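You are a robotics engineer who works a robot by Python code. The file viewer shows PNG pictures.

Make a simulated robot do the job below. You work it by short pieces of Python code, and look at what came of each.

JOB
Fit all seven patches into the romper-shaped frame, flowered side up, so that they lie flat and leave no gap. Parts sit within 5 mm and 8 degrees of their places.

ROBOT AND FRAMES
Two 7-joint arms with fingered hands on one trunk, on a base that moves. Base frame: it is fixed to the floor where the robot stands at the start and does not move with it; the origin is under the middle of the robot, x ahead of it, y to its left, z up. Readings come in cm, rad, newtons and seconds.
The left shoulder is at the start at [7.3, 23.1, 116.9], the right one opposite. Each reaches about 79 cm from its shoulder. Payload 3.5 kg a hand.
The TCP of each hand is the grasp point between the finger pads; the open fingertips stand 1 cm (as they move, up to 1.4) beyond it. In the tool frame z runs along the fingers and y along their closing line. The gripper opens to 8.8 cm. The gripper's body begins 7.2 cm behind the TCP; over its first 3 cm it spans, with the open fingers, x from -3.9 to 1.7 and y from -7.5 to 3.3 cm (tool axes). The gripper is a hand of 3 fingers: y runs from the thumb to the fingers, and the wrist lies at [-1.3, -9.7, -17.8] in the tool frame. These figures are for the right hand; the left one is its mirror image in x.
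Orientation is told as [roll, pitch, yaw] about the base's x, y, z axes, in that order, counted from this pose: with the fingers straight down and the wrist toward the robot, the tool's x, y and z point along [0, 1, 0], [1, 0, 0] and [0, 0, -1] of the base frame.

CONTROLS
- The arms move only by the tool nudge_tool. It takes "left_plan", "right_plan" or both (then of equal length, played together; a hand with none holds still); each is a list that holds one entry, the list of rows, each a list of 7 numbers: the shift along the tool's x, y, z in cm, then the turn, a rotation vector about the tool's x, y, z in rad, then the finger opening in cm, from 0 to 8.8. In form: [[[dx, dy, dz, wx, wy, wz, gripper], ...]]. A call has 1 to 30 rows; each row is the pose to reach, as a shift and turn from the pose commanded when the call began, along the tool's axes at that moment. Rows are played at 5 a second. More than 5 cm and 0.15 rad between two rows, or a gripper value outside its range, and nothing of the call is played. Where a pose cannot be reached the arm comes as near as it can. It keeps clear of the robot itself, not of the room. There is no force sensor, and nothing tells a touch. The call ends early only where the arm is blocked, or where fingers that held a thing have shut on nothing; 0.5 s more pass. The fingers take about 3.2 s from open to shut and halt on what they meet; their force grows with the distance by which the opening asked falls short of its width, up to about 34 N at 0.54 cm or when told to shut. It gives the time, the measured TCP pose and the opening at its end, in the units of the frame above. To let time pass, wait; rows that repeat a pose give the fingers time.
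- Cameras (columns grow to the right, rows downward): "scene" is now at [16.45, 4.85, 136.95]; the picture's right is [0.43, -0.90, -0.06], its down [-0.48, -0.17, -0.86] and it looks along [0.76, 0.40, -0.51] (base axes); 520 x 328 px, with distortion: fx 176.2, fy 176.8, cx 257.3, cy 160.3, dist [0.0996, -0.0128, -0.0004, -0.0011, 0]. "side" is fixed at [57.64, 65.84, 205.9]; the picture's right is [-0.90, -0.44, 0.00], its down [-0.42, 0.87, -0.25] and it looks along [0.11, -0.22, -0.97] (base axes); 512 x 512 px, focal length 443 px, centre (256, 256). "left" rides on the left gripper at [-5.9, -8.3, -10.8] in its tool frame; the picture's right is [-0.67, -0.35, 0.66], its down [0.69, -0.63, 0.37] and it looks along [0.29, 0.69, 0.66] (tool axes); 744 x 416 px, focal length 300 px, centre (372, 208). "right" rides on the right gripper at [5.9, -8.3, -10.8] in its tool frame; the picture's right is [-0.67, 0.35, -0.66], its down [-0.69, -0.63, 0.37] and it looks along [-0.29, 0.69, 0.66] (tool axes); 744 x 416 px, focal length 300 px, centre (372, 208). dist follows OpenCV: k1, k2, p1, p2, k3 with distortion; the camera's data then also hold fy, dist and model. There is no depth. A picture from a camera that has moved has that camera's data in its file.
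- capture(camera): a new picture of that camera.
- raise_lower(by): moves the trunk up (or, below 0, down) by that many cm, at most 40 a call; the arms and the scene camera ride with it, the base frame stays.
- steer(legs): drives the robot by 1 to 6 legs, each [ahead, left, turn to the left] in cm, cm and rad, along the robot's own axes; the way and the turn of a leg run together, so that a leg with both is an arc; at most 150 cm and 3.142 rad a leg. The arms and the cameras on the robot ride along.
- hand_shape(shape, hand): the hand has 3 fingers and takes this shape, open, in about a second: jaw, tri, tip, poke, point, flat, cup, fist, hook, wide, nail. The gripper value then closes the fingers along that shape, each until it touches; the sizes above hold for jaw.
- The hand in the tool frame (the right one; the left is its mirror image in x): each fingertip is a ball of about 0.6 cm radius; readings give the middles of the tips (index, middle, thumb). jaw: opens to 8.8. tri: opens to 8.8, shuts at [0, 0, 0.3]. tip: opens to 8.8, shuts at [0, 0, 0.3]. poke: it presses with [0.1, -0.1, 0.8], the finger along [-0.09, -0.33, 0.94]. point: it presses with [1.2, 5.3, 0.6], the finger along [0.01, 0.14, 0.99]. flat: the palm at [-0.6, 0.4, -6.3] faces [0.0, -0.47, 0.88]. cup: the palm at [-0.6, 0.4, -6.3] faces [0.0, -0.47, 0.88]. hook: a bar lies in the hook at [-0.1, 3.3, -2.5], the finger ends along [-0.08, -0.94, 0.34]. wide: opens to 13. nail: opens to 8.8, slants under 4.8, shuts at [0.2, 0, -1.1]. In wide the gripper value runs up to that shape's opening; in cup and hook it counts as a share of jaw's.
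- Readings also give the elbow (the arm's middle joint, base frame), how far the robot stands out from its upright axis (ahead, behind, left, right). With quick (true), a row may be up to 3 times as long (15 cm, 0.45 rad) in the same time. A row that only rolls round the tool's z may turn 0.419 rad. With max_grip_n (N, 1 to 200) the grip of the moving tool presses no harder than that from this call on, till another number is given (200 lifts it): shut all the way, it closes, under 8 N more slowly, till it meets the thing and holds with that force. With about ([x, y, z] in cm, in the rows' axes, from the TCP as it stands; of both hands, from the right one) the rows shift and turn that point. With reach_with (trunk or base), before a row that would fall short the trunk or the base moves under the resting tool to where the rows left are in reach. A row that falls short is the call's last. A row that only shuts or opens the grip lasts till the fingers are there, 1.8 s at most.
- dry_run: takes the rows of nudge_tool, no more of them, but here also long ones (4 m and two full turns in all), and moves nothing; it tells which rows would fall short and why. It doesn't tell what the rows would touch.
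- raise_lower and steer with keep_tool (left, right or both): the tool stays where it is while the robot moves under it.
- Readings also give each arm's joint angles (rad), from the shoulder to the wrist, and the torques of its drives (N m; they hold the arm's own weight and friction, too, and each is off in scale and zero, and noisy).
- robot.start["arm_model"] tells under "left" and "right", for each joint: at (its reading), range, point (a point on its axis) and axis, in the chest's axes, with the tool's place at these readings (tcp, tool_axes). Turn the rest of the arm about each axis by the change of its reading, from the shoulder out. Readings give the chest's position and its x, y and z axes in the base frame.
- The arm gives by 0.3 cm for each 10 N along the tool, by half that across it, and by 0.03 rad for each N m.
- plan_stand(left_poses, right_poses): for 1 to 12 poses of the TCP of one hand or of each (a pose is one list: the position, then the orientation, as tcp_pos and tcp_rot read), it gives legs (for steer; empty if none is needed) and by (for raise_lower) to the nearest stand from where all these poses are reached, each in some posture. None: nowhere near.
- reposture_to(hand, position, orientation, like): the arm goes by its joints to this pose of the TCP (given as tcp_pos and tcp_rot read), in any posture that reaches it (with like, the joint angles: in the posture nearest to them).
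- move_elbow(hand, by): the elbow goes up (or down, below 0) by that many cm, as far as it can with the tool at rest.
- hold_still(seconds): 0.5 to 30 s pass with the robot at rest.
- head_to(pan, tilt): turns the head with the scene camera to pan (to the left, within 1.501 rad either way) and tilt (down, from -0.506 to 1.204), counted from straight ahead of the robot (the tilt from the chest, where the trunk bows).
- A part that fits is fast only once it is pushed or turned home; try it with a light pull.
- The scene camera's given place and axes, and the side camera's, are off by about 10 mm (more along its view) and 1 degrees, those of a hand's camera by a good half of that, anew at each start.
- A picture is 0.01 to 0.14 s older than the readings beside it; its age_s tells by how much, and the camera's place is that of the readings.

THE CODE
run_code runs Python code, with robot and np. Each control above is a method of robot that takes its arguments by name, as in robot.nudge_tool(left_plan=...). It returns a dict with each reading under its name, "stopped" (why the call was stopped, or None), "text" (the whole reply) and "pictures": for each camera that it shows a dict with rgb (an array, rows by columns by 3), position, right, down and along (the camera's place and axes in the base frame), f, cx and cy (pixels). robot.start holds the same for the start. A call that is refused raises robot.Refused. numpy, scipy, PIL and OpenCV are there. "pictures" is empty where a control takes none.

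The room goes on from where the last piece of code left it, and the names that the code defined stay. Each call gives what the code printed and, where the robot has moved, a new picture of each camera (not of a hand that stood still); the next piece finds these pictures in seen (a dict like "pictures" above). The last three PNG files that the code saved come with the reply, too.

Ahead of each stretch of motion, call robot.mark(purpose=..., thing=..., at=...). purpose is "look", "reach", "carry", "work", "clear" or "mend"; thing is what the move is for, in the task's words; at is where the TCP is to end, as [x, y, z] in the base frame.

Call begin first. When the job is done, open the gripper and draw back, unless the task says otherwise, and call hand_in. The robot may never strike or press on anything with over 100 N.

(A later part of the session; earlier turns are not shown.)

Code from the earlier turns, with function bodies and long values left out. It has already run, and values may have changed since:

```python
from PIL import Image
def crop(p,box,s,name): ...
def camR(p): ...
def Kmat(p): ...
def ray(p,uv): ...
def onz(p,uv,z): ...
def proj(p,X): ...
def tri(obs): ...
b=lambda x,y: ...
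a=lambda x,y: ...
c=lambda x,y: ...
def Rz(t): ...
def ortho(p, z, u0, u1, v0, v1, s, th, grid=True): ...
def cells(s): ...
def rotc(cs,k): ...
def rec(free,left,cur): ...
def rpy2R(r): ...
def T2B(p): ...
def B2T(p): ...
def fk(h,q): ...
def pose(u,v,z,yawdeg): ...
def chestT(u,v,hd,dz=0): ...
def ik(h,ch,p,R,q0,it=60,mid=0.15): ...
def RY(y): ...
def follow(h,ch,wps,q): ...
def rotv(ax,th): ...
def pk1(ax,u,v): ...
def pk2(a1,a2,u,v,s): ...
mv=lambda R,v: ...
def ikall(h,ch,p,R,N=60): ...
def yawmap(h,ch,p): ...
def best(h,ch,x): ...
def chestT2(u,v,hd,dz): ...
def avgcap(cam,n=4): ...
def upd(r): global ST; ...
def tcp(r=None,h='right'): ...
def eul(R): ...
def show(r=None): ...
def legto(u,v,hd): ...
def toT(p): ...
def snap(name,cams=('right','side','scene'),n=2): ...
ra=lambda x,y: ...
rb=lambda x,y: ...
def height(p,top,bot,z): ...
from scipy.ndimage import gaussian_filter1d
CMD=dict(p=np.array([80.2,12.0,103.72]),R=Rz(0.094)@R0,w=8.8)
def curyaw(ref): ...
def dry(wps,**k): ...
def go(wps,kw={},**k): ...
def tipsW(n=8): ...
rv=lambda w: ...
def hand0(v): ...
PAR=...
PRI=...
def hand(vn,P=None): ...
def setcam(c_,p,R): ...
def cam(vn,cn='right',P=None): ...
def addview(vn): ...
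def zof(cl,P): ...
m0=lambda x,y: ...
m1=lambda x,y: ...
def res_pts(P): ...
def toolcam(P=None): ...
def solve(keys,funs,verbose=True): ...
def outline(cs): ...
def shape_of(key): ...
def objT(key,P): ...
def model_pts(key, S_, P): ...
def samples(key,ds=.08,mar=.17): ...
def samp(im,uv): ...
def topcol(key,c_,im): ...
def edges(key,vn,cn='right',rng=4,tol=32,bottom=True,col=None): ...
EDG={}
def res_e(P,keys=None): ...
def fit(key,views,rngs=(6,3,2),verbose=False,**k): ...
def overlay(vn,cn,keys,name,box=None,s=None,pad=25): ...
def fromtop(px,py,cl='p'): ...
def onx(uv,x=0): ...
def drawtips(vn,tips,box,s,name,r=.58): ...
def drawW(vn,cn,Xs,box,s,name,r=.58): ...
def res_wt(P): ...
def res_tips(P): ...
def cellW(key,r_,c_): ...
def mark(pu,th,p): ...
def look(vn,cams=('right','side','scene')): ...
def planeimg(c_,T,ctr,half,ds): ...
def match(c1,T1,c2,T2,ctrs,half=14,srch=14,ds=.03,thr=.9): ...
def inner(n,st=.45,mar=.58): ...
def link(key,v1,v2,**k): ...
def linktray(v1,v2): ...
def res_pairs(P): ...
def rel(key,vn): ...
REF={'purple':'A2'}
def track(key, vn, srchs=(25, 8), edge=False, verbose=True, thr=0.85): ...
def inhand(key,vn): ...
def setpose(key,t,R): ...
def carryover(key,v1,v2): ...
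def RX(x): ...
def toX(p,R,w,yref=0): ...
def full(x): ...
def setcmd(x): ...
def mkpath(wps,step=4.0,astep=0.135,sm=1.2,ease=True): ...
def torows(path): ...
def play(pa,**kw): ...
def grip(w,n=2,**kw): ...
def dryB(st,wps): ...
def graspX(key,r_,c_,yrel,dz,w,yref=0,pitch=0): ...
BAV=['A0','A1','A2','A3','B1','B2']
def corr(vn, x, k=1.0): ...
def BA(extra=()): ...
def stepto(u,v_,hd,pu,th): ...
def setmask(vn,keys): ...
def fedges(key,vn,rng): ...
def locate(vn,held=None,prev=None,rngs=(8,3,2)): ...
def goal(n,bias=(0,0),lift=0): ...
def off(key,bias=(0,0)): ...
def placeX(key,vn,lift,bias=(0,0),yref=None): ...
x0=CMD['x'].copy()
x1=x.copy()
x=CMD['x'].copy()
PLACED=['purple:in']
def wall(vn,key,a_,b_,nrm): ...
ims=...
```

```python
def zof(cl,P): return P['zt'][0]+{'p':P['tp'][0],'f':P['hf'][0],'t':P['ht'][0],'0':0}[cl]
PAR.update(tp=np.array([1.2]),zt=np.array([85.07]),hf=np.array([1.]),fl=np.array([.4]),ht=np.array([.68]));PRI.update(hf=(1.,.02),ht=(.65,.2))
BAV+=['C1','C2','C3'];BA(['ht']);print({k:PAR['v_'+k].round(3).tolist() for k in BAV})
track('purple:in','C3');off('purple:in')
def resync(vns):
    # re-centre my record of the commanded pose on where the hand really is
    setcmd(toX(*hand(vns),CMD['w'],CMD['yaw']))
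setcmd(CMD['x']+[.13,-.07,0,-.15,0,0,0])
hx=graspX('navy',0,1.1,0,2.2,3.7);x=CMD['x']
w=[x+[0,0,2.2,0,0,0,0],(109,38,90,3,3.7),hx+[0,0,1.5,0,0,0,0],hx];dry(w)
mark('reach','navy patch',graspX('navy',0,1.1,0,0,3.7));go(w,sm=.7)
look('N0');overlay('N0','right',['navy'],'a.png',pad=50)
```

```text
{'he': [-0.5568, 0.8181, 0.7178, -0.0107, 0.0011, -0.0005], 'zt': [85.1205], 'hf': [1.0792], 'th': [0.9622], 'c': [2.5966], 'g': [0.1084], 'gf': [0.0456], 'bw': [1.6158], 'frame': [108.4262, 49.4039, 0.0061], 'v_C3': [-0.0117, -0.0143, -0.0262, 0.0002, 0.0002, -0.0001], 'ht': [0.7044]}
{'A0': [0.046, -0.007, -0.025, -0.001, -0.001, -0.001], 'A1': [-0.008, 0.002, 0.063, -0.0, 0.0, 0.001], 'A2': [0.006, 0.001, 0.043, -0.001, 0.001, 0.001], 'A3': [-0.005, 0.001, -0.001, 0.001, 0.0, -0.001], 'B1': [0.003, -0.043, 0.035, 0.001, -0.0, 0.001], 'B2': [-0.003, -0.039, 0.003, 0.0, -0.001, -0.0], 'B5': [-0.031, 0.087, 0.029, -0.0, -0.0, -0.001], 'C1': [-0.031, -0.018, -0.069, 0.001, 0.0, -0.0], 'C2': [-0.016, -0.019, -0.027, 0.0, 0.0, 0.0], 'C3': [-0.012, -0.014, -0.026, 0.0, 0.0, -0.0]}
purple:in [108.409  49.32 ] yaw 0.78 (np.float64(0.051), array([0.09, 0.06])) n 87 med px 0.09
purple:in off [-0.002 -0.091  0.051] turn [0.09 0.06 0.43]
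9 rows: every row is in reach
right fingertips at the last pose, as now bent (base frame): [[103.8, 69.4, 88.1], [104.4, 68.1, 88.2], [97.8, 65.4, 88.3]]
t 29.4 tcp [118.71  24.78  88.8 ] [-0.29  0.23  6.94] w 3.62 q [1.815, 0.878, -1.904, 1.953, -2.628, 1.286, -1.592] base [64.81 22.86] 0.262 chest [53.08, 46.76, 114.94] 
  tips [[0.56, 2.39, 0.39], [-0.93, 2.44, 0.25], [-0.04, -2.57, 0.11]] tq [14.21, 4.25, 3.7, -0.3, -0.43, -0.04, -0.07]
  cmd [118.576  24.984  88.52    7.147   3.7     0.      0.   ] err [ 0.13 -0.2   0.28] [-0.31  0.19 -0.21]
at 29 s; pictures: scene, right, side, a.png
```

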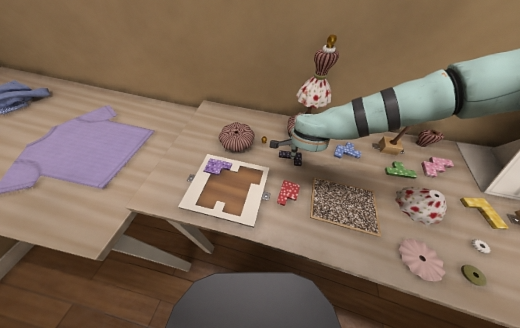

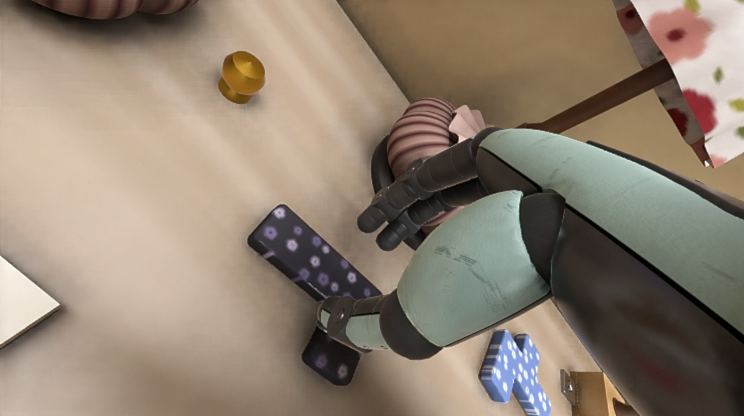

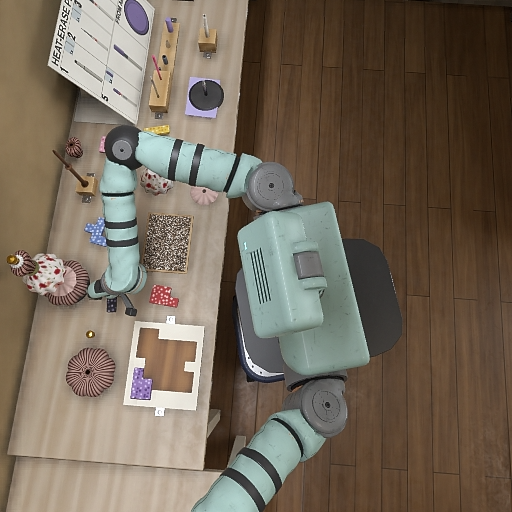

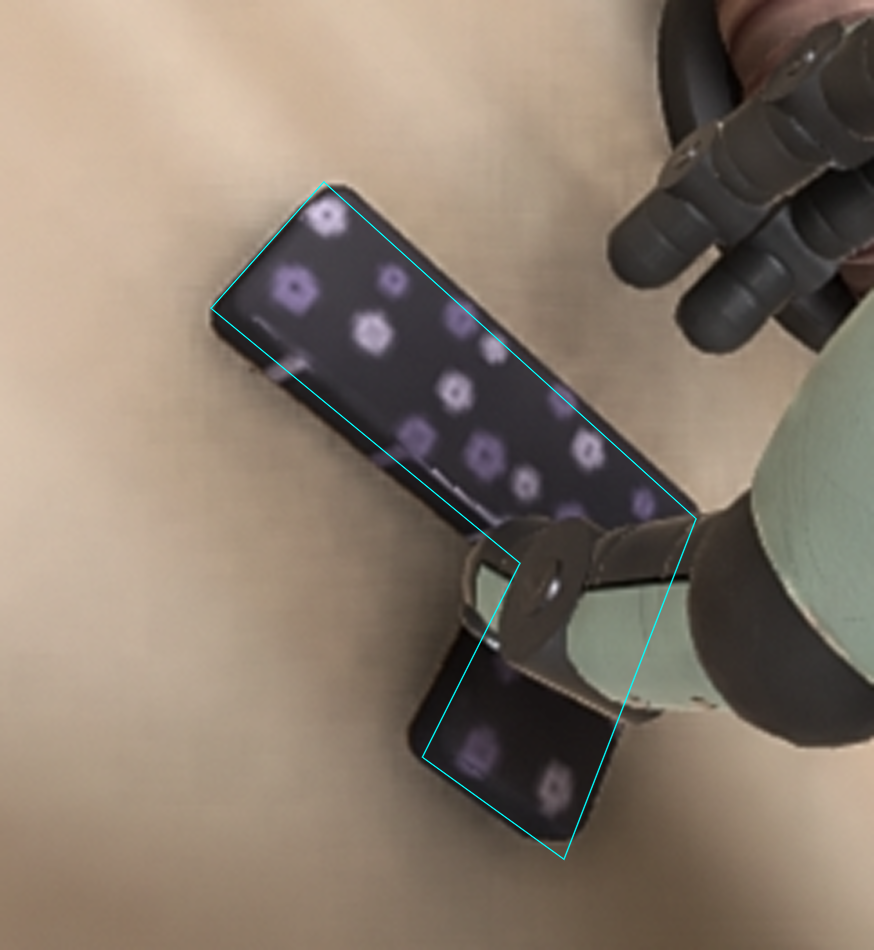

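```python
def settle(): upd(robot.hold_still(seconds=0.5));show()
settle();look('N1')
PAR['navy:t']=PAR['navy'].copy();REF['navy']='B1';track('navy:t','N1',thr=.8);print(PAR['navy'])
link('navy','N1','B1',thr=.8);setmask('N1',[]);EDG['fout','N1','right']=fedges('fout','N1',4)
n0=PAR['navy'].copy();PAR['navy']=PAR['navy:t'].copy();fit('navy',[('N1','right')],(2,2));overlay('N1','right',['navy'],'a.png',pad=50);PAR['navy']=n0
BAV.append('N1');BA();print(PAR['navy']);rel('navy','N1')
```

```text
t 29.9 tcp [118.69  24.79  88.85] [-0.29  0.23  6.94] w 3.62 q [1.815, 0.878, -1.904, 1.955, -2.63, 1.286, -1.592] base [64.81 22.86] 0.262 chest [53.07, 46.72, 114.95] 
  tips [[0.56, 2.39, 0.39], [-0.93, 2.44, 0.25], [-0.04, -2.57, 0.11]] tq [13.77, 3.32, 3.96, -0.61, -0.34, -0.17, -0.02]
navy:t [118.348  27.717] yaw 7.01  n 49 med px 0.2
[118.22   27.818   0.125]
link navy N1 B1 22 [-0.113  0.115] [0.02  0.034]
navy [  873.128 -6026.445] yaw 12.28  n 1 med px 0.0
Traceback (most recent call last):
  File "code44", line 6, in <module>
    n0=PAR['navy'].copy();PAR['navy']=PAR['navy:t'].copy();fit('navy',[('N1','right')],(2,2));overlay('N1','right',['navy'],'a.png',pad=50);PAR['navy']=n0
                                                                                              ~~~~~~~^^^^^^^^^^^^^^^^^^^^^^^^^^^^^^^^^^^^^^
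  File "code18", line 97, in overlay
    im=cv2.resize(c_['rgb'][box[1]:box[3],box[0]:box[2]],None,fx=s,fy=s,interpolation=cv2.INTER_CUBIC)
cv2.error: OpenCV(4.12.0) /io/opencv/modules/imgproc/src/resize.cpp:4208: error: (-215:Assertion failed) !ssize.empty() in function 'resize'
at 30 s; pictures: scene, side
```

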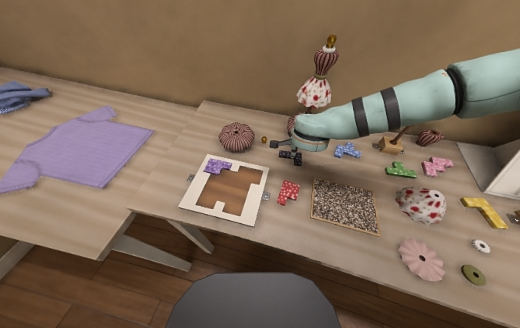

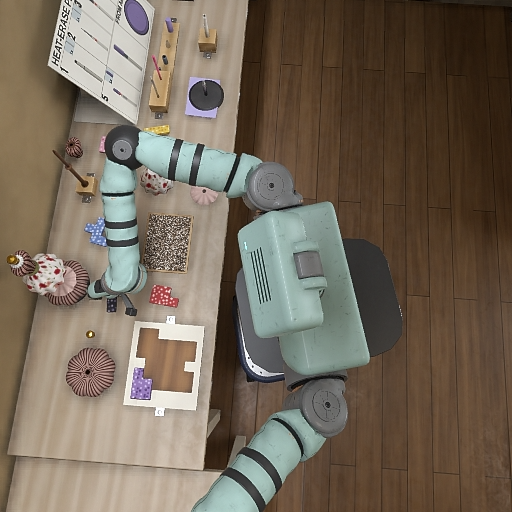

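```python
PAR['navy']=n0
def addview(vn): PAR['v_'+vn]=np.zeros(6);PRI['v_'+vn]=(np.zeros(6),np.array([.07,.07,.1]+[.0015]*3))
for k in BAV+['N1']:PRI['v_'+k]=(np.zeros(6),np.array([.07,.07,.1]+[.0015]*3))
def istable(c_): return c_[0]>45 and .72<c_[1]/c_[0]<.97 and .5<c_[2]/c_[0]<.9 and c_[2]<c_[1]-2
def sedges(key,vn,rng):
    c_=cam(vn);im=c_['rgb'].astype(float);S_=samples(key,ds=.05,mar=.18);t,R=objT(key,PAR)
    N=np.c_[S_[:,2:4],np.zeros(len(S_))]@R.T;X=model_pts(key,S_,PAR);S_[:,4]=((c_['position']-X)*N).sum(1)>0;X=model_pts(key,S_,PAR)
    uv=proj(c_,X);tg=proj(c_,X+.01*np.cross(R[:,2],N))-uv;n=np.c_[tg[:,1],-tg[:,0]];n/=np.linalg.norm(n,axis=1)[:,None];n*=np.sign(((proj(c_,X+.01*N)-uv)*n).sum(1))[:,None]
    ts=np.arange(-rng-3,rng+3.01,.25);out=[]
    for i in range(len(S_)):
        L_=uv[i]+ts[:,None]*n[i]
        if (L_<1).any() or (L_>[743,415]).any() or c_['mask'][int(uv[i,1]),int(uv[i,0])]:continue
        pr=samp(im,L_);g=np.linalg.norm(gaussian_filter1d(pr,2,axis=0,order=1),axis=1)*4;bj=None
        for j in range(12,len(ts)-12):
            if g[j]>=g[j-1] and g[j]>g[j+1] and g[j]>8:
                ci,co=pr[j-8],pr[j+9];sc_=g[j]/(1+(ts[j]/rng*1.5)**2)
                if istable(co) and not istable(ci) and(bj is None or sc_>bj[1]):bj=(j,sc_)
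        if bj:
            j=bj[0];d=ts[j]+.125*(g[j-1]-g[j+1])/(g[j-1]-2*g[j]+g[j+1]);out.append([*S_[i],*(uv[i]+d*n[i]),*n[i]])
    return np.array(out) if out else None
def sfit(key,vn,rngs=(8,4,2)):
    setmask(vn,[]);k=(key,vn,'right')
    for rg in rngs:
        E=sedges(key,vn,rg);E2=edges(key,vn,rng=rg,bottom=False) if rg<=2 else None
        if E2 is not None:
            E2=np.array([e for e in E2 if not((abs(E[:,:5]-e[:5]).sum(1)<.06).any())]).reshape(-1,10);E=np.r_[E,E2]
        assert len(E)>15
        EDG[k]=E;solve([key],[lambda P:res_e(P,[k])*(1 if rg<=2 else .3)],verbose=False)
    eres(k)
def eres(k):
    E=EDG[k];r_=res_e(PAR,[k])*.4;print(k,PAR.get(k[0]),{(int(i),int(l)):(int(((E[:,5]==i)&(E[:,4]==l)).sum()),np.median(r_[(E[:,5]==i)&(E[:,4]==l)]).round(2).item()) for i,l in sorted(set(map(tuple,E[:,[5,4]])))})
sfit('navy','N1');sfit('navy','B1',(2,));BAV.append('N1');BA();eres(('navy','N1','right'));eres(('navy','B1','right'));rel('navy','N1');overlay('N1','right',['navy'],'a.png',pad=50)
```

```text
('navy', 'N1', 'right') [118.447  27.78    0.122] {(0, 0): (12, -0.86), (0, 1): (31, 0.37), (2, 1): (4, -0.09), (4, 0): (49, 0.08), (5, 1): (13, 0.01)}
('navy', 'B1', 'right') [118.229  27.817   0.124] {(0, 0): (13, -0.0), (0, 1): (30, -0.39), (1, 1): (13, -0.26), (2, 0): (5, 0.35), (2, 1): (11, -0.12), (3, 0): (33, -0.01), (4, 0): (53, -0.13), (5, 0): (13, 0.23)}
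{'he': [-0.5596, 0.8247, 0.7249, -0.0106, 0.001, -0.0008], 'zt': [85.1165], 'hf': [1.0753], 'th': [0.9648], 'c': [2.5977], 'g': [0.1103], 'gf': [0.0453], 'bw': [1.6152], 'frame': [108.435, 49.4017, 0.0064], 'v_N1': [-0.1158, 0.0502, -0.0741, 0.0002, 0.0008, -0.0]}
('navy', 'N1', 'right') [118.282  27.819   0.123] {(0, 0): (12, -0.58), (0, 1): (31, 0.72), (2, 1): (4, 0.63), (4, 0): (49, 0.08), (5, 1): (13, -0.23)}
('navy', 'B1', 'right') [118.282  27.819   0.123] {(0, 0): (13, -0.34), (0, 1): (30, -0.69), (1, 1): (13, -0.19), (2, 0): (5, 0.05), (2, 1): (11, -0.39), (3, 0): (33, -0.08), (4, 0): (53, 0.13), (5, 0): (13, 0.31)}
tips in piece axes [[2.34, -2.41, 1.96], [2.39, -3.9, 2.11], [-2.62, -2.99, 2.27]] tcp [-0.05  -2.959  2.367] rot [-0.29  0.23 -0.12]
at 30 s; pictures: a.png
```

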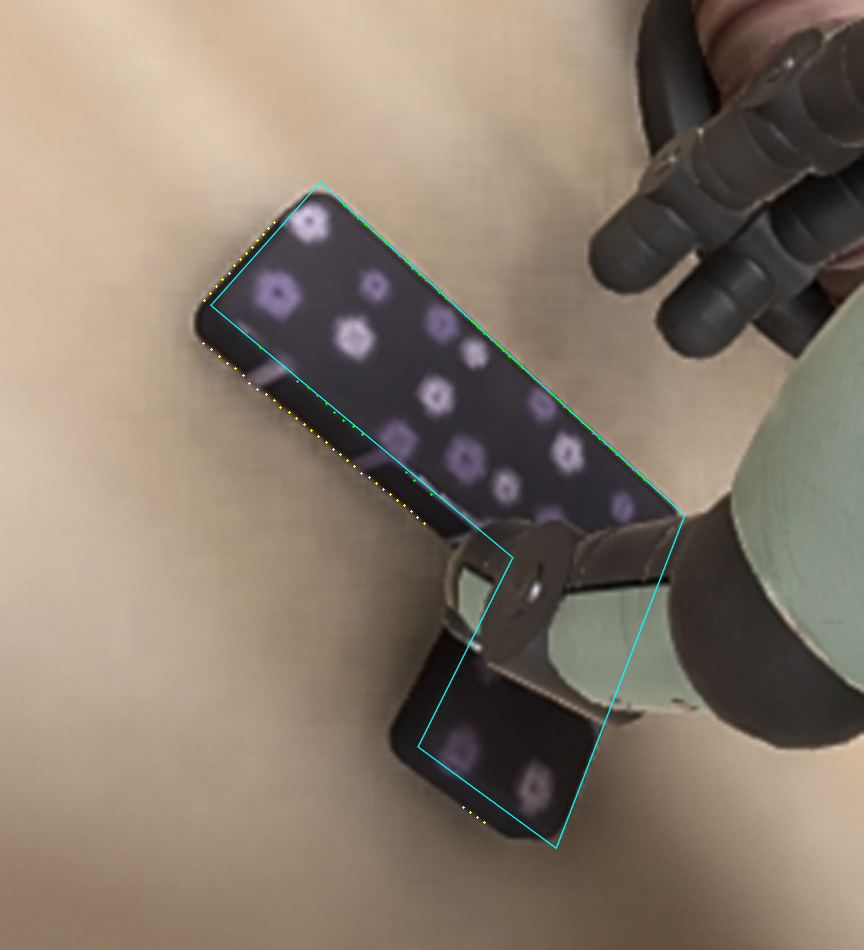

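```python
def model_pts(key,S_,P):
    off={'fin':P['gf'][0],'fout':P['bw'][0]}.get(key,-P['g'][0]-P['tap'][0]*S_[:,4:5]);h={'fin':.6,'fout':1.}.get(key,P['th'][0])
    t,R=objT(key,P);return t+np.c_[S_[:,:2]*P['c'][0]+S_[:,2:4]*off,-S_[:,4]*h]@R.T
PAR['tap']=np.array([.15]);PRI['tap']=(.15,.2);PRI['th']=(1.2,.1);BA(['tap']);eres(('navy','N1','right'));eres(('purple','A2','right'));eres(('red','B2','right'));eres(('red','B1','right'))
track('purple:in','C3');off('purple:in')
REF['navy']='N1'
gx=corr('N1',graspX('navy',0,1.08,0,-.02,3.7,pitch=-1.));print(gx)
go([gx],step=1.2)
look('N2',('right',));PAR['navy:t']=np.r_[PAR['navy'],0,0,0];track('navy:t','N2');rel('navy:t','N2')
```

```text
{'he': [-0.5627, 0.8267, 0.7434, -0.0102, 0.0016, -0.0007], 'zt': [85.1171], 'hf': [1.0659], 'th': [1.0543], 'c': [2.5982], 'g': [0.1091], 'gf': [0.0458], 'bw': [1.6154], 'frame': [108.4449, 49.3977, 0.0065], 'v_N1': [-0.0758, 0.0301, -0.1166, -0.0002, 0.0005, -0.0], 'tap': [0.0607]}
('navy', 'N1', 'right') [118.293  27.834   0.122] {(0, 0): (12, -0.39), (0, 1): (31, 0.58), (2, 1): (4, 0.38), (4, 0): (49, 0.12), (5, 1): (13, -0.48)}
('purple', 'A2', 'right') [95.685  9.686  0.044] {(0, 0): (28, 0.1), (0, 1): (26, 0.18), (1, 0): (8, -0.22), (2, 0): (6, 0.21), (2, 1): (12, 0.09), (3, 0): (5, -0.19), (4, 0): (38, 0.49), (5, 0): (14, 0.14)}
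('red', 'B2', 'right') [106.968  24.504  -0.086] {(0, 0): (9, 0.25), (0, 1): (8, 0.29), (1, 0): (8, -0.05), (1, 1): (12, -0.38), (2, 0): (4, 0.14), (2, 1): (8, -0.01), (3, 1): (3, -0.14), (4, 0): (20, 0.13), (5, 0): (30, 0.38)}
('red', 'B1', 'right') [106.968  24.504  -0.086] {(0, 0): (11, 0.07), (0, 1): (10, 0.11), (1, 0): (9, 0.4), (2, 0): (5, -0.27), (2, 1): (8, 0.32), (3, 0): (4, 0.95), (4, 0): (25, -0.08), (5, 0): (34, -0.47)}
purple:in [108.401  49.336] yaw 0.8 (np.float64(0.063), array([0.09, 0.1 ])) n 87 med px 0.08
purple:in off [-0.029 -0.068  0.063] turn [0.09 0.1  0.43]
[118.576  25.176  86.177   7.25    3.7     0.457  -1.169]
t 31.2 tcp [118.76  25.22  86.46] [ 0.11 -0.8   7.51] w 3.63 q [1.766, 0.843, -1.916, 1.929, -2.707, 1.276, -1.543] base [64.81 22.86] 0.262 chest [53.07, 46.73, 114.95] 
  tips [[0.56, 2.39, 0.39], [-0.93, 2.44, 0.25], [-0.04, -2.57, 0.11]] tq [13.23, 3.76, 3.86, -0.46, -0.42, -0.27, -0.06]
  cmd [118.576  25.176  86.177   7.25    3.7     0.457  -1.169] err [0.18 0.04 0.28] [-0.24  0.39  0.26]
navy:t [118.382  27.888] yaw 7.12 (np.float64(0.102), array([0.04, 0.1 ])) n 45 med px 0.03
tips in piece axes [[2.52, -2.17, -0.29], [2.57, -3.66, -0.15], [-2.44, -2.8, -0.09]] tcp [ 0.126 -2.741  0.065] rot [ 0.06 -0.9   0.32]
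at 31 s; pictures: scene, right, side
```

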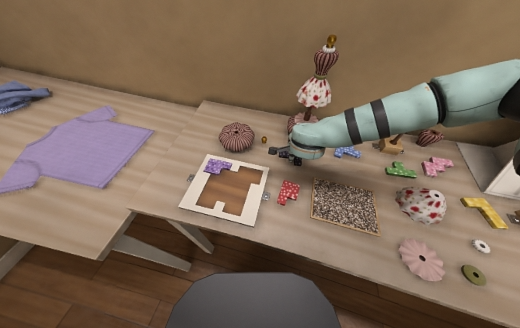

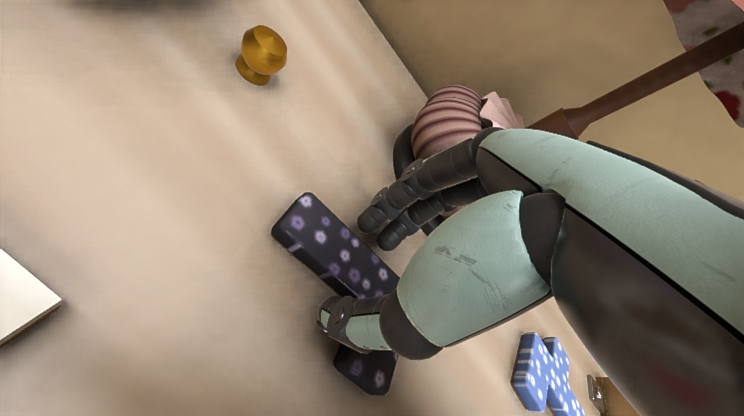

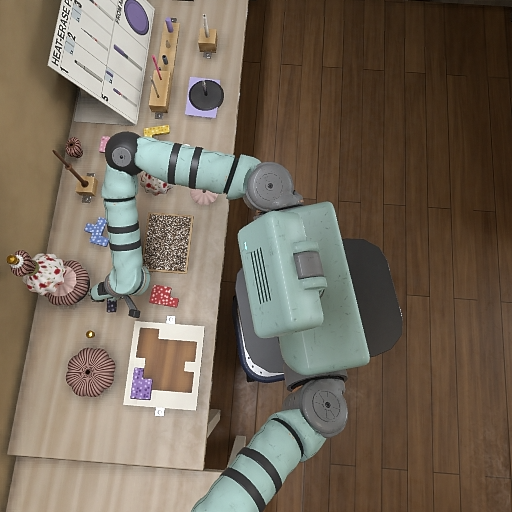

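```python
def closeon(key,vn,r_,c_,yrel,dz=-.05,N=10,pitch=-1.):
    x=corr(vn,graspX(key,r_,c_,yrel,dz,CMD['w'],yref=CMD['yaw'],pitch=pitch));x[[3,5,6]]=CMD['x'][[3,5,6]];x0=x.copy();x[4]=0;print('last shift',x0[:3]-CMD['p'])
    assert np.linalg.norm(x0[:3]-CMD['p'])<.5
    play([x0,x,x,x],max_grip_n=N)
closeon('navy:t','N2',0,1.08,0)
look('N3',('right',));track('navy:t','N3');rel('navy:t','N3');overlay('N3','right',['navy:t'],'a.png',pad=50)
```

```text
last shift [-0.117 -0.08  -0.115]
t 33.0 tcp [118.64  25.11  86.16] [ 0.11 -0.8   7.51] w 1.78 q [1.763, 0.843, -1.918, 1.929, -2.712, 1.276, -1.538] base [64.81 22.86] 0.262 chest [53.07, 46.73, 114.95] 
  tips [[0.68, 1.32, 0.4], [-0.85, 1.47, 0.39], [0.01, -1.85, 0.17]] tq [13.95, 4.29, 3.54, -0.08, -0.24, -0.2, -0.14]
  cmd [118.459  25.096  86.062   7.25    0.      0.457  -1.169] err [0.18 0.01 0.1 ] [-0.24  0.39  0.26]
navy:t [118.011  27.772] yaw 9.55 (np.float64(0.037), array([-0.09,  0.7 ])) n 45 med px 0.05
tips in piece axes [[1.63, -2.14, -0.49], [1.72, -3.68, -0.48], [-1.57, -2.69, -0.34]] tcp [ 0.277 -2.772 -0.124] rot [ 0.14 -1.54 -2.1 ]
at 33 s; pictures: scene, right, side, a.png
```

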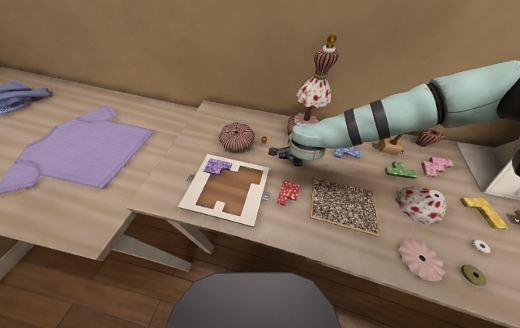

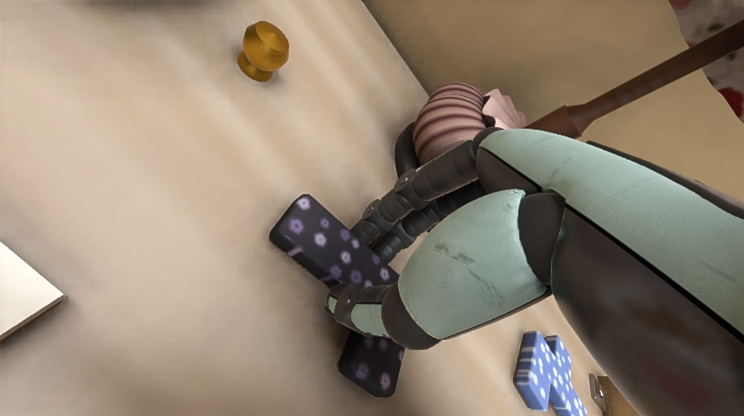

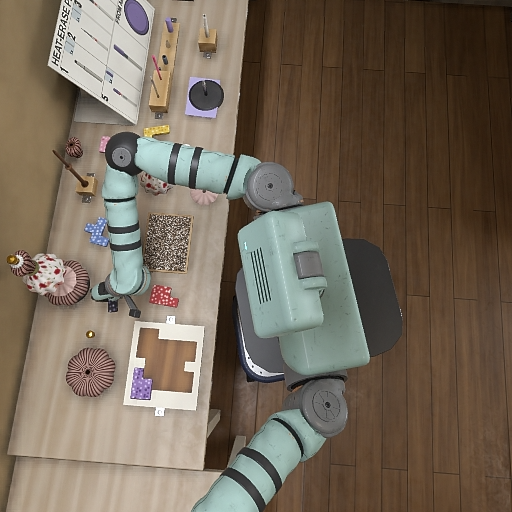

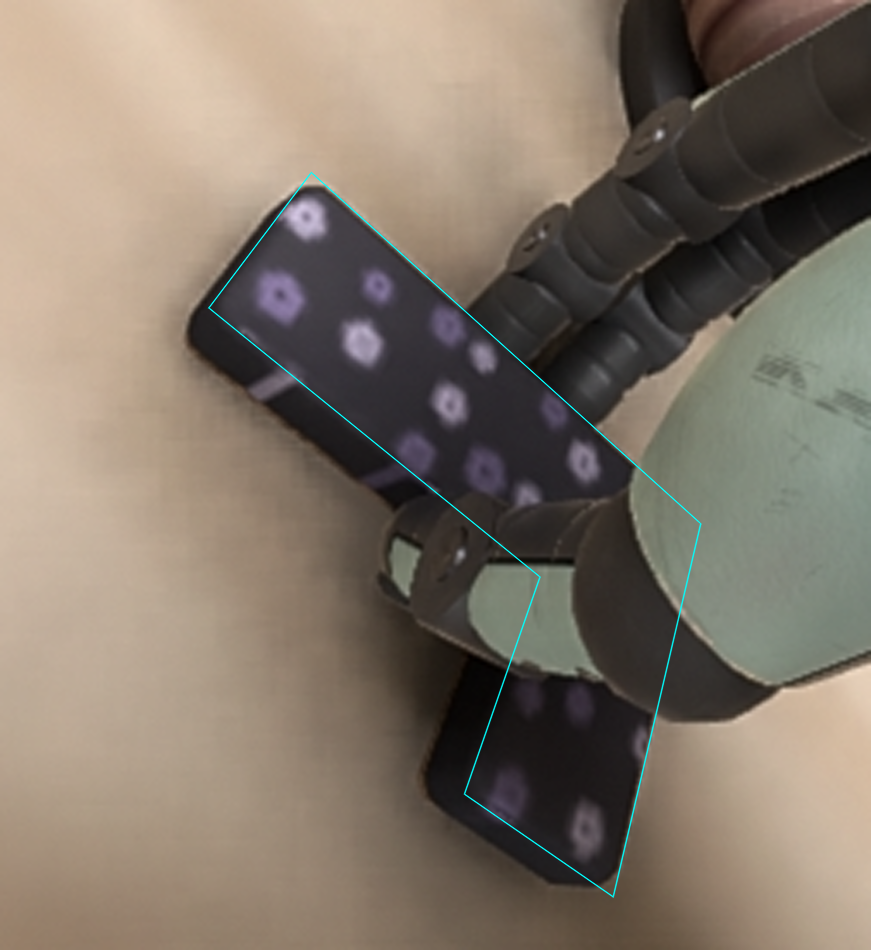

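```python
PAR['fl']=np.array([.46]);track('purple:in','C3')
x=CMD['x'];px=placeX('navy:t','N3',1.05);px[:3]-=[.05,-.1,.08]
w=[x+[0,0,2.6,0,0,0,0],px+[0,0,1.2,0,0,0,0],px];dry(w)
mark('carry','navy patch',placeX('navy:t','N3',.4));go(w,step=3,sm=.6)
look('N4');locate('N4','navy:t','N3');off('navy:t');rel('navy:t','N4');overlay('N4','right',['navy:t','purple:in','fin','fout'],'a.png',box=(60,0,520,416))
PAR['purple:in2']=PAR['purple:in'].copy();track('purple:in2','N4');off('purple:in2')
```

```text
purple:in [108.401  49.336] yaw 0.8 (np.float64(0.003), array([0.09, 0.1 ])) n 87 med px 0.08
7 rows: every row is in reach
right fingertips at the last pose, as now bent (base frame): [[88.7, 75.1, 87.3], [89.4, 73.8, 87.3], [85.9, 73.5, 87.4]]
t 35.4 tcp [108.92  36.38  87.61] [ 0.23 -1.2  -1.37] w 1.78 q [1.888, 0.415, -1.84, 1.861, -2.615, 1.651, -1.346] base [64.81 22.86] 0.262 chest [53.15, 46.81, 114.96] 
  tips [[0.68, 1.32, 0.4], [-0.85, 1.47, 0.39], [-0.01, -1.8, 0.31]] tq [13.21, 4.96, 3.89, -0.37, -0.38, -0.1, -0.14]
  cmd [108.757  36.334  87.623  -1.727   0.      0.092  -1.543] err [ 0.16  0.05 -0.01] [0.1  0.33 0.36]
view N4 [-0.081 -0.011  0.024] [ 0.01 -0.01 -0.01] n 89 med px 0.08
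navy:t off [0.12  0.124 1.007] turn [0.67 0.59 0.67]
tips in piece axes [[1.65, -2.16, -0.47], [1.73, -3.69, -0.44], [-1.5, -2.72, -0.47]] tcp [ 0.287 -2.778 -0.106] rot [-0.45 -1.84 -2.41]
purple:in2 [108.416  49.367] yaw 0.78 (np.float64(-0.04), array([-0.06,  0.06])) n 65 med px 0.08
purple:in2 off [-0.014 -0.038 -0.04 ] turn [-0.06  0.06  0.41]
at 35 s; pictures: scene, right, side, a.png
```

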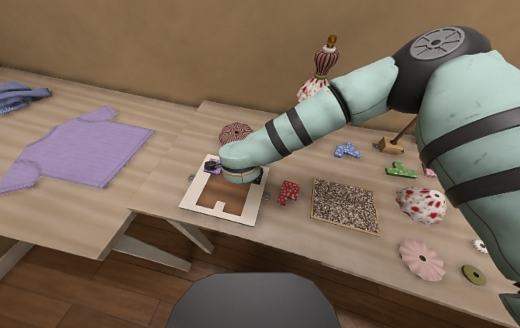

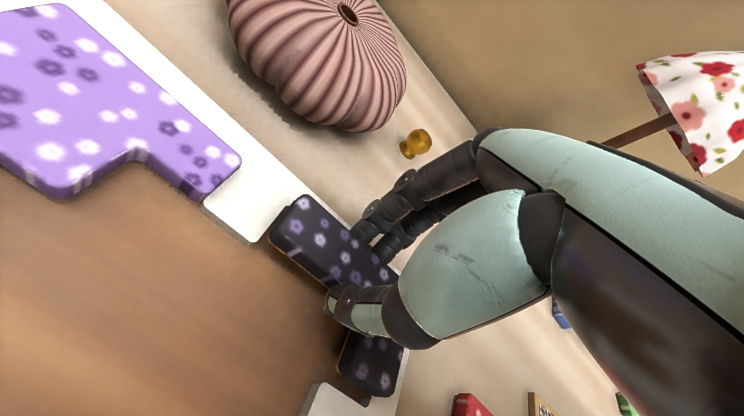

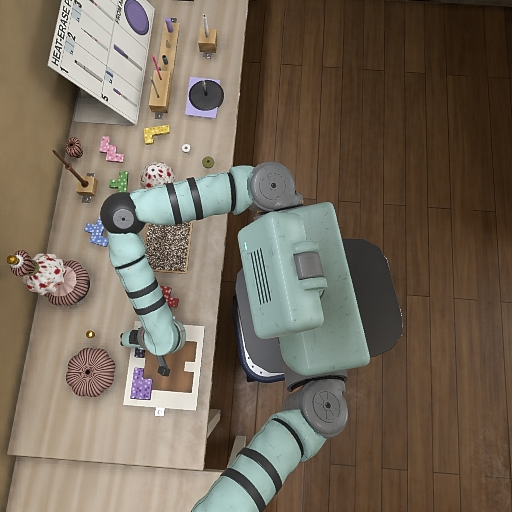

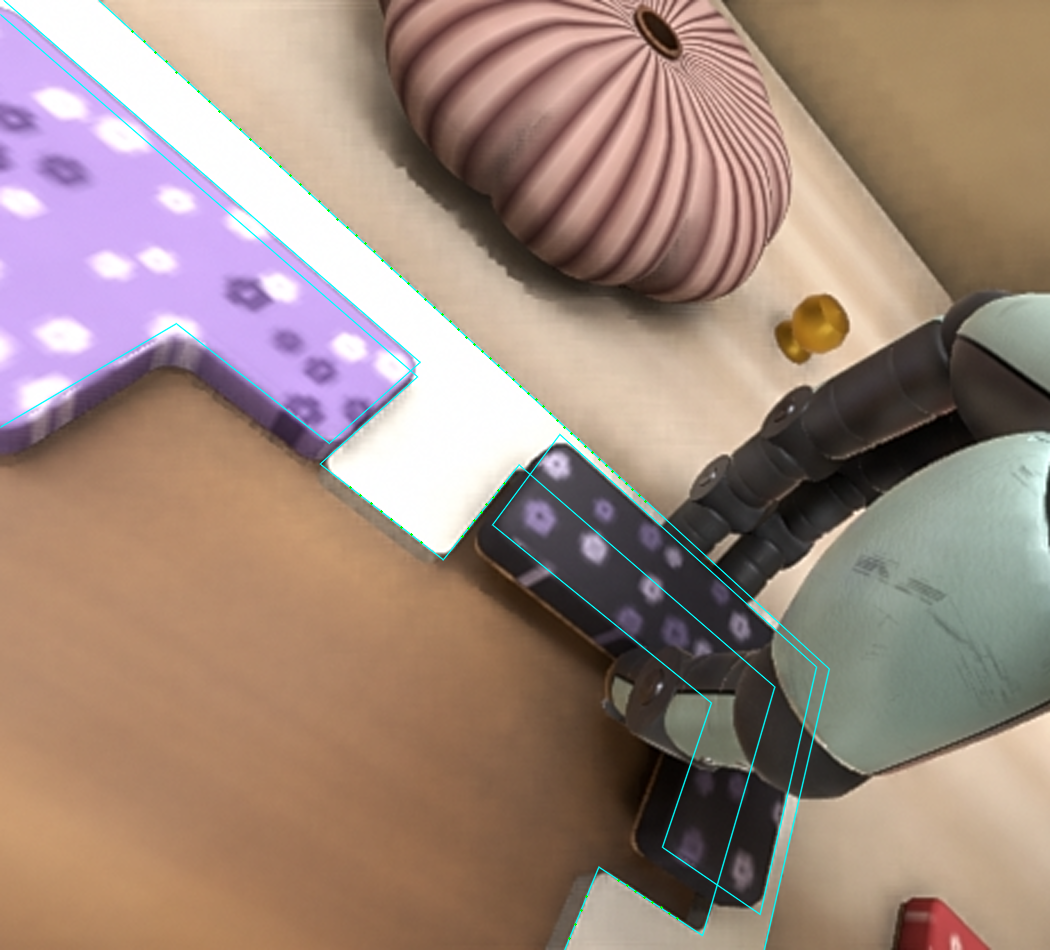

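```python
def lower(key,vn,lift,bias=(0,0)):
    x=corr(vn,placeX(key,vn,lift,bias));x0=CMD['x'].copy();x1=x.copy();x1[2]=x0[2]+.3*(x[2]-x0[2]);print('shift',(x-x0).round(2));assert np.linalg.norm((x-x0)[:2])<.8
    play([x1,(x1+x)/2,x])
lower('navy:t','N4',.43)
look('N5');locate('N5','navy:t','N4');off('navy:t');rel('navy:t','N5');overlay('N5','right',['navy:t','fin','fout'],'a.png',box=(180,130,460,416))
```

```text
shift [-0.12 -0.13 -0.57 -0.66  0.   -0.69 -0.59]
t 36.3 tcp [108.83  36.2   87.12] [-0.57 -2.01 -2.52] w 1.78 q [1.934, 0.375, -1.902, 1.845, -2.564, 1.611, -1.279] base [64.81 22.86] 0.262 chest [53.13, 46.78, 114.99] 
  tips [[0.68, 1.32, 0.4], [-0.91, 1.51, 0.37], [-0.01, -1.8, 0.31]] tq [12.12, 4.14, 3.14, -0.69, -0.23, -0.14, -0.13]
  cmd [108.639  36.204  87.05   -2.391   0.     -0.597  -2.135] err [ 0.19 -0.    0.07] [-0.06  0.16 -0.14]
view N5 [-0.068 -0.041 -0.063] [-0.04  0.01  0.03] n 93 med px 0.07
navy:t off [0.016 0.002 0.408] turn [ 0.49 -1.27 -0.97]
tips in piece axes [[1.65, -2.19, -0.51], [1.79, -3.79, -0.44], [-1.49, -2.78, -0.44]] tcp [ 0.308 -2.824 -0.11 ] rot [-1.14 -0.75 -1.79]
at 36 s; pictures: scene, right, side, a.png
```

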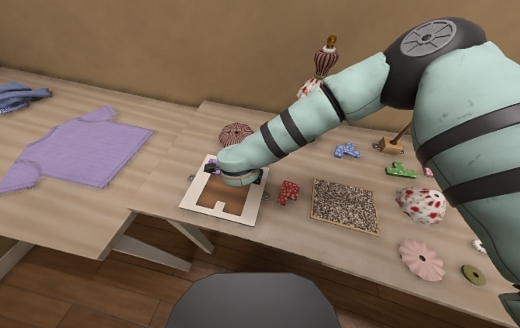

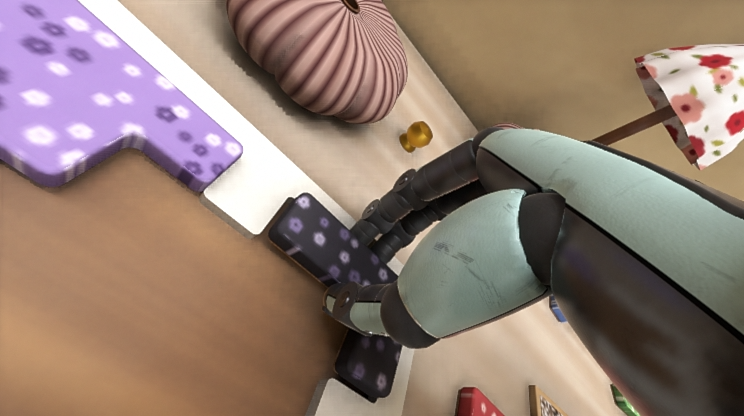

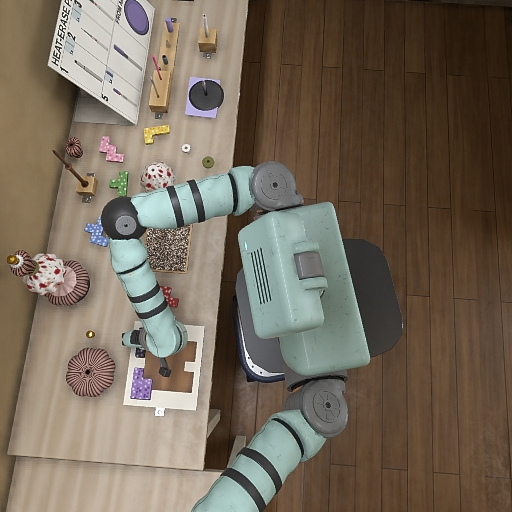

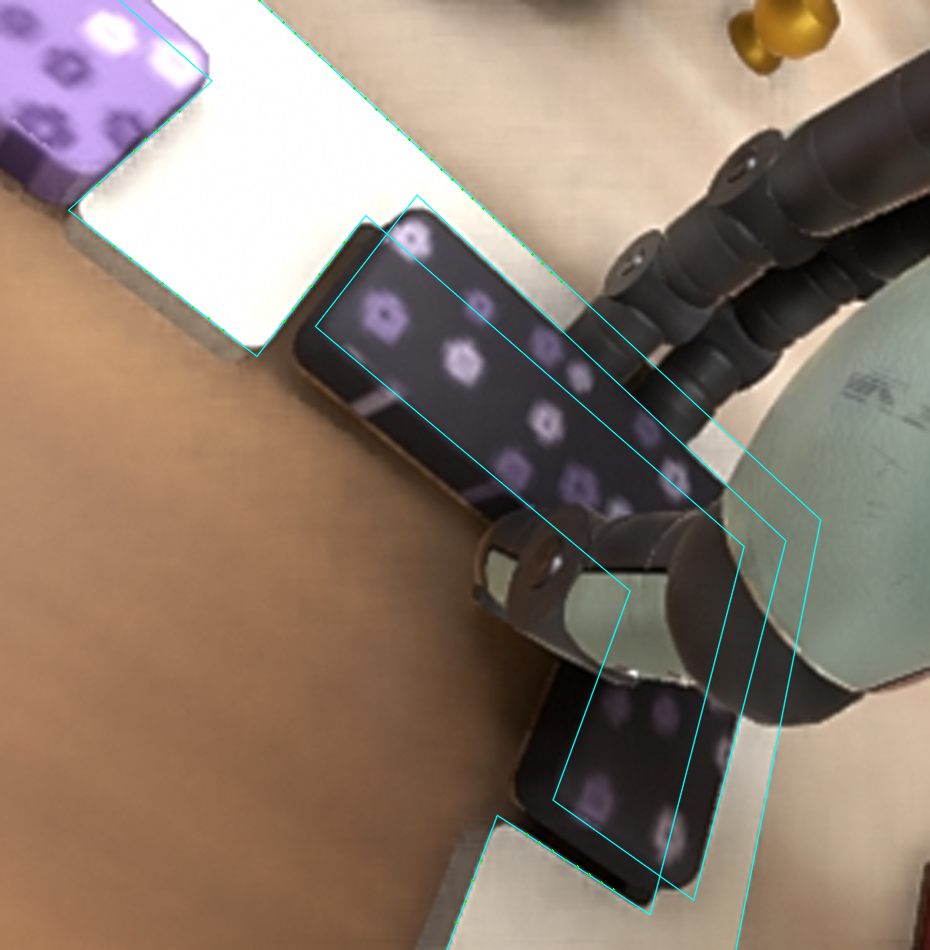

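```python
def release(n,w,vn,dz=.08):
    x=CMD['x'].copy();x[2]+=dz;x[4]=w;mark('clear',n+' patch',x);play([x,x,x]);look(vn)
    k=n+':in';setpose(k,*goal(n));PLACED.append(k);locate(vn);track(k,vn);off(k);rel(k,vn);overlay(vn,'right',PLACED+['fin','fout'],'a.png',box=(150,110,480,416))
release('navy',3.5,'N6')
```

```text
t 37.9 tcp [108.79  36.24  87.17] [-0.69 -1.89 -2.23] w 3.39 q [1.934, 0.374, -1.902, 1.845, -2.564, 1.611, -1.279] base [64.81 22.86] 0.262 chest [53.13, 46.8, 114.99] 
  tips [[0.49, 2.31, 0.43], [-0.92, 2.33, 0.26], [-0.02, -2.38, 0.29]] tq [13.13, 4.83, 3.83, -0.55, -0.34, -0.06, -0.14]
  cmd [108.639  36.204  87.13   -2.391   3.5    -0.597  -2.135] err [0.15 0.04 0.04] [-0.17  0.27  0.14]
view N6 [-0.076 -0.038 -0.085] [ 0.03 -0.01 -0.05] n 87 med px 0.07
navy:in [108.529  39.157] yaw -0.56 (np.float64(0.035), array([-0.04,  0.01])) n 47 med px 0.05
navy:in off [-0.036  0.162  0.035] turn [-0.04  0.01 -0.93]
tips in piece axes [[2.65, -2.52, -0.07], [2.62, -3.93, 0.11], [-2.06, -2.88, -0.09]] tcp [ 0.312 -2.934  0.281] rot [-0.58 -1.96 -1.76]
at 38 s; pictures: scene, right, side, a.png
```

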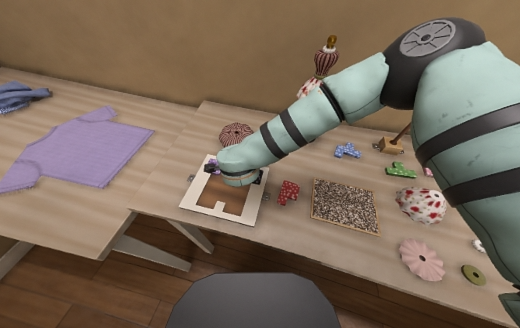

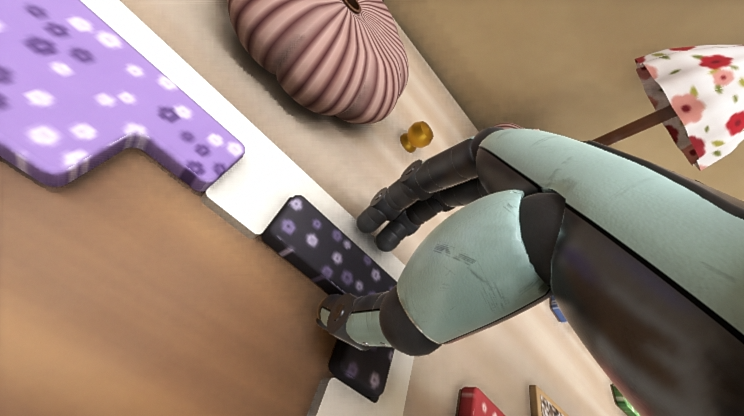

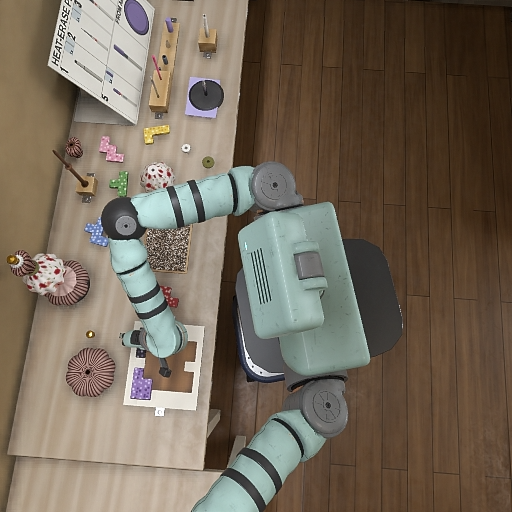

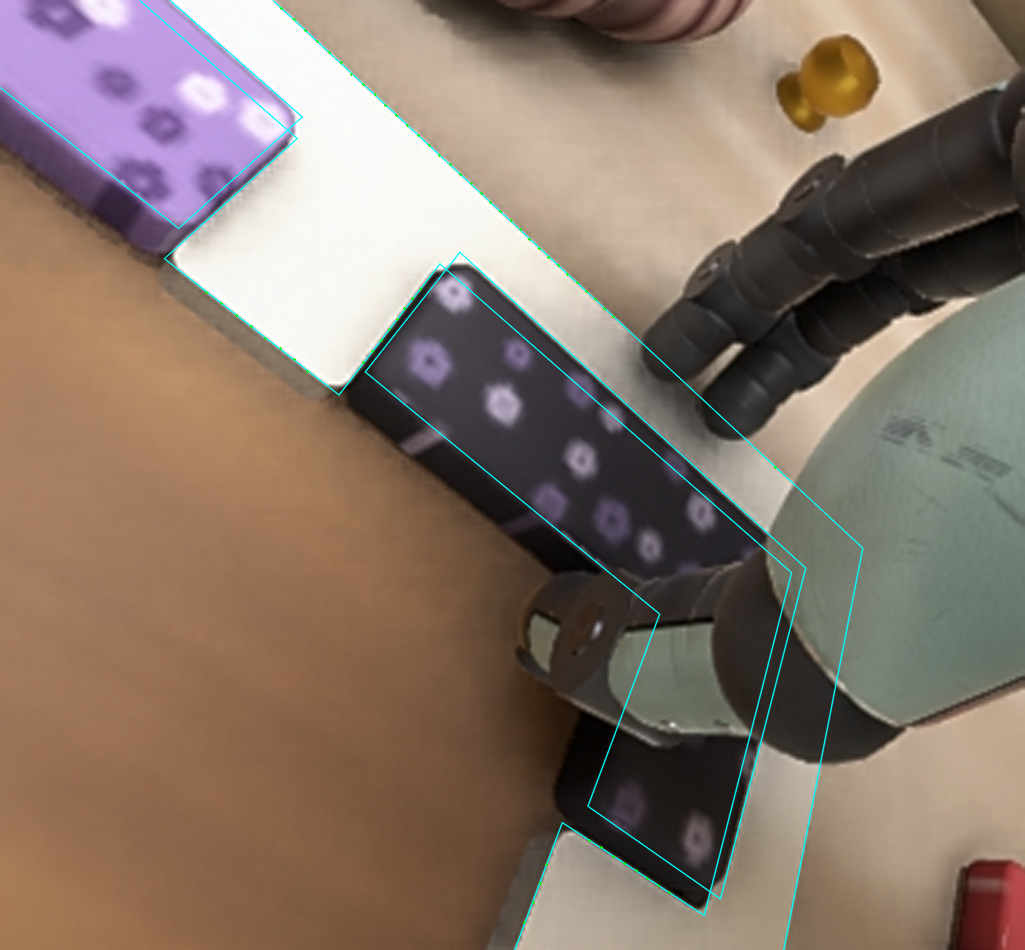

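```python
hx=graspX('yellow',.95,1,-90,2.6,3.7,pitch=-1.);x=CMD['x'];print(hx)
w=[x+[0,0,3,0,0,0,0],(110,5,96,-40,3.5),(113,-22,96,-73,3.5),np.r_[hx[:2],92,hx[3],3.5,hx[5:]],np.r_[hx[:4],3.5,hx[5:]]];r=dry(w)
assert r['text'].startswith('every')
mark('reach','yellow patch',graspX('yellow',.95,1,-90,0,3.5));go(w,sm=1.)
look('Y0');overlay('Y0','right',['yellow'],'a.png',pad=50)
```

```text
[113.38  -25.614  88.917 -76.36    3.7    -0.972  -0.236]
20 rows: every row is in reach
right fingertips at the last pose, as now bent (base frame): [[116.8, 16.7, 88.6], [115.6, 15.9, 88.7], [113.6, 20.3, 88.6]]
t 42.9 tcp [113.57 -25.74  88.98] [ -0.    -1.03 -76.43] w 3.38 q [1.819, 1.918, -2.265, 1.944, -2.578, 1.457, -1.384] base [64.81 22.86] 0.262 chest [53.21, 46.55, 114.92] 
  tips [[0.51, 2.22, 0.41], [-1.01, 2.27, 0.3], [-0.02, -2.38, 0.29]] tq [5.82, 1.33, 4.02, -0.74, -0.41, -0.05, -0.06]
  cmd [113.38  -25.614  88.917 -76.36    3.5    -0.972  -0.236] err [ 0.19 -0.12  0.06] [-0.03 -0.01 -0.07]
at 43 s; pictures: scene, right, side, a.png
```

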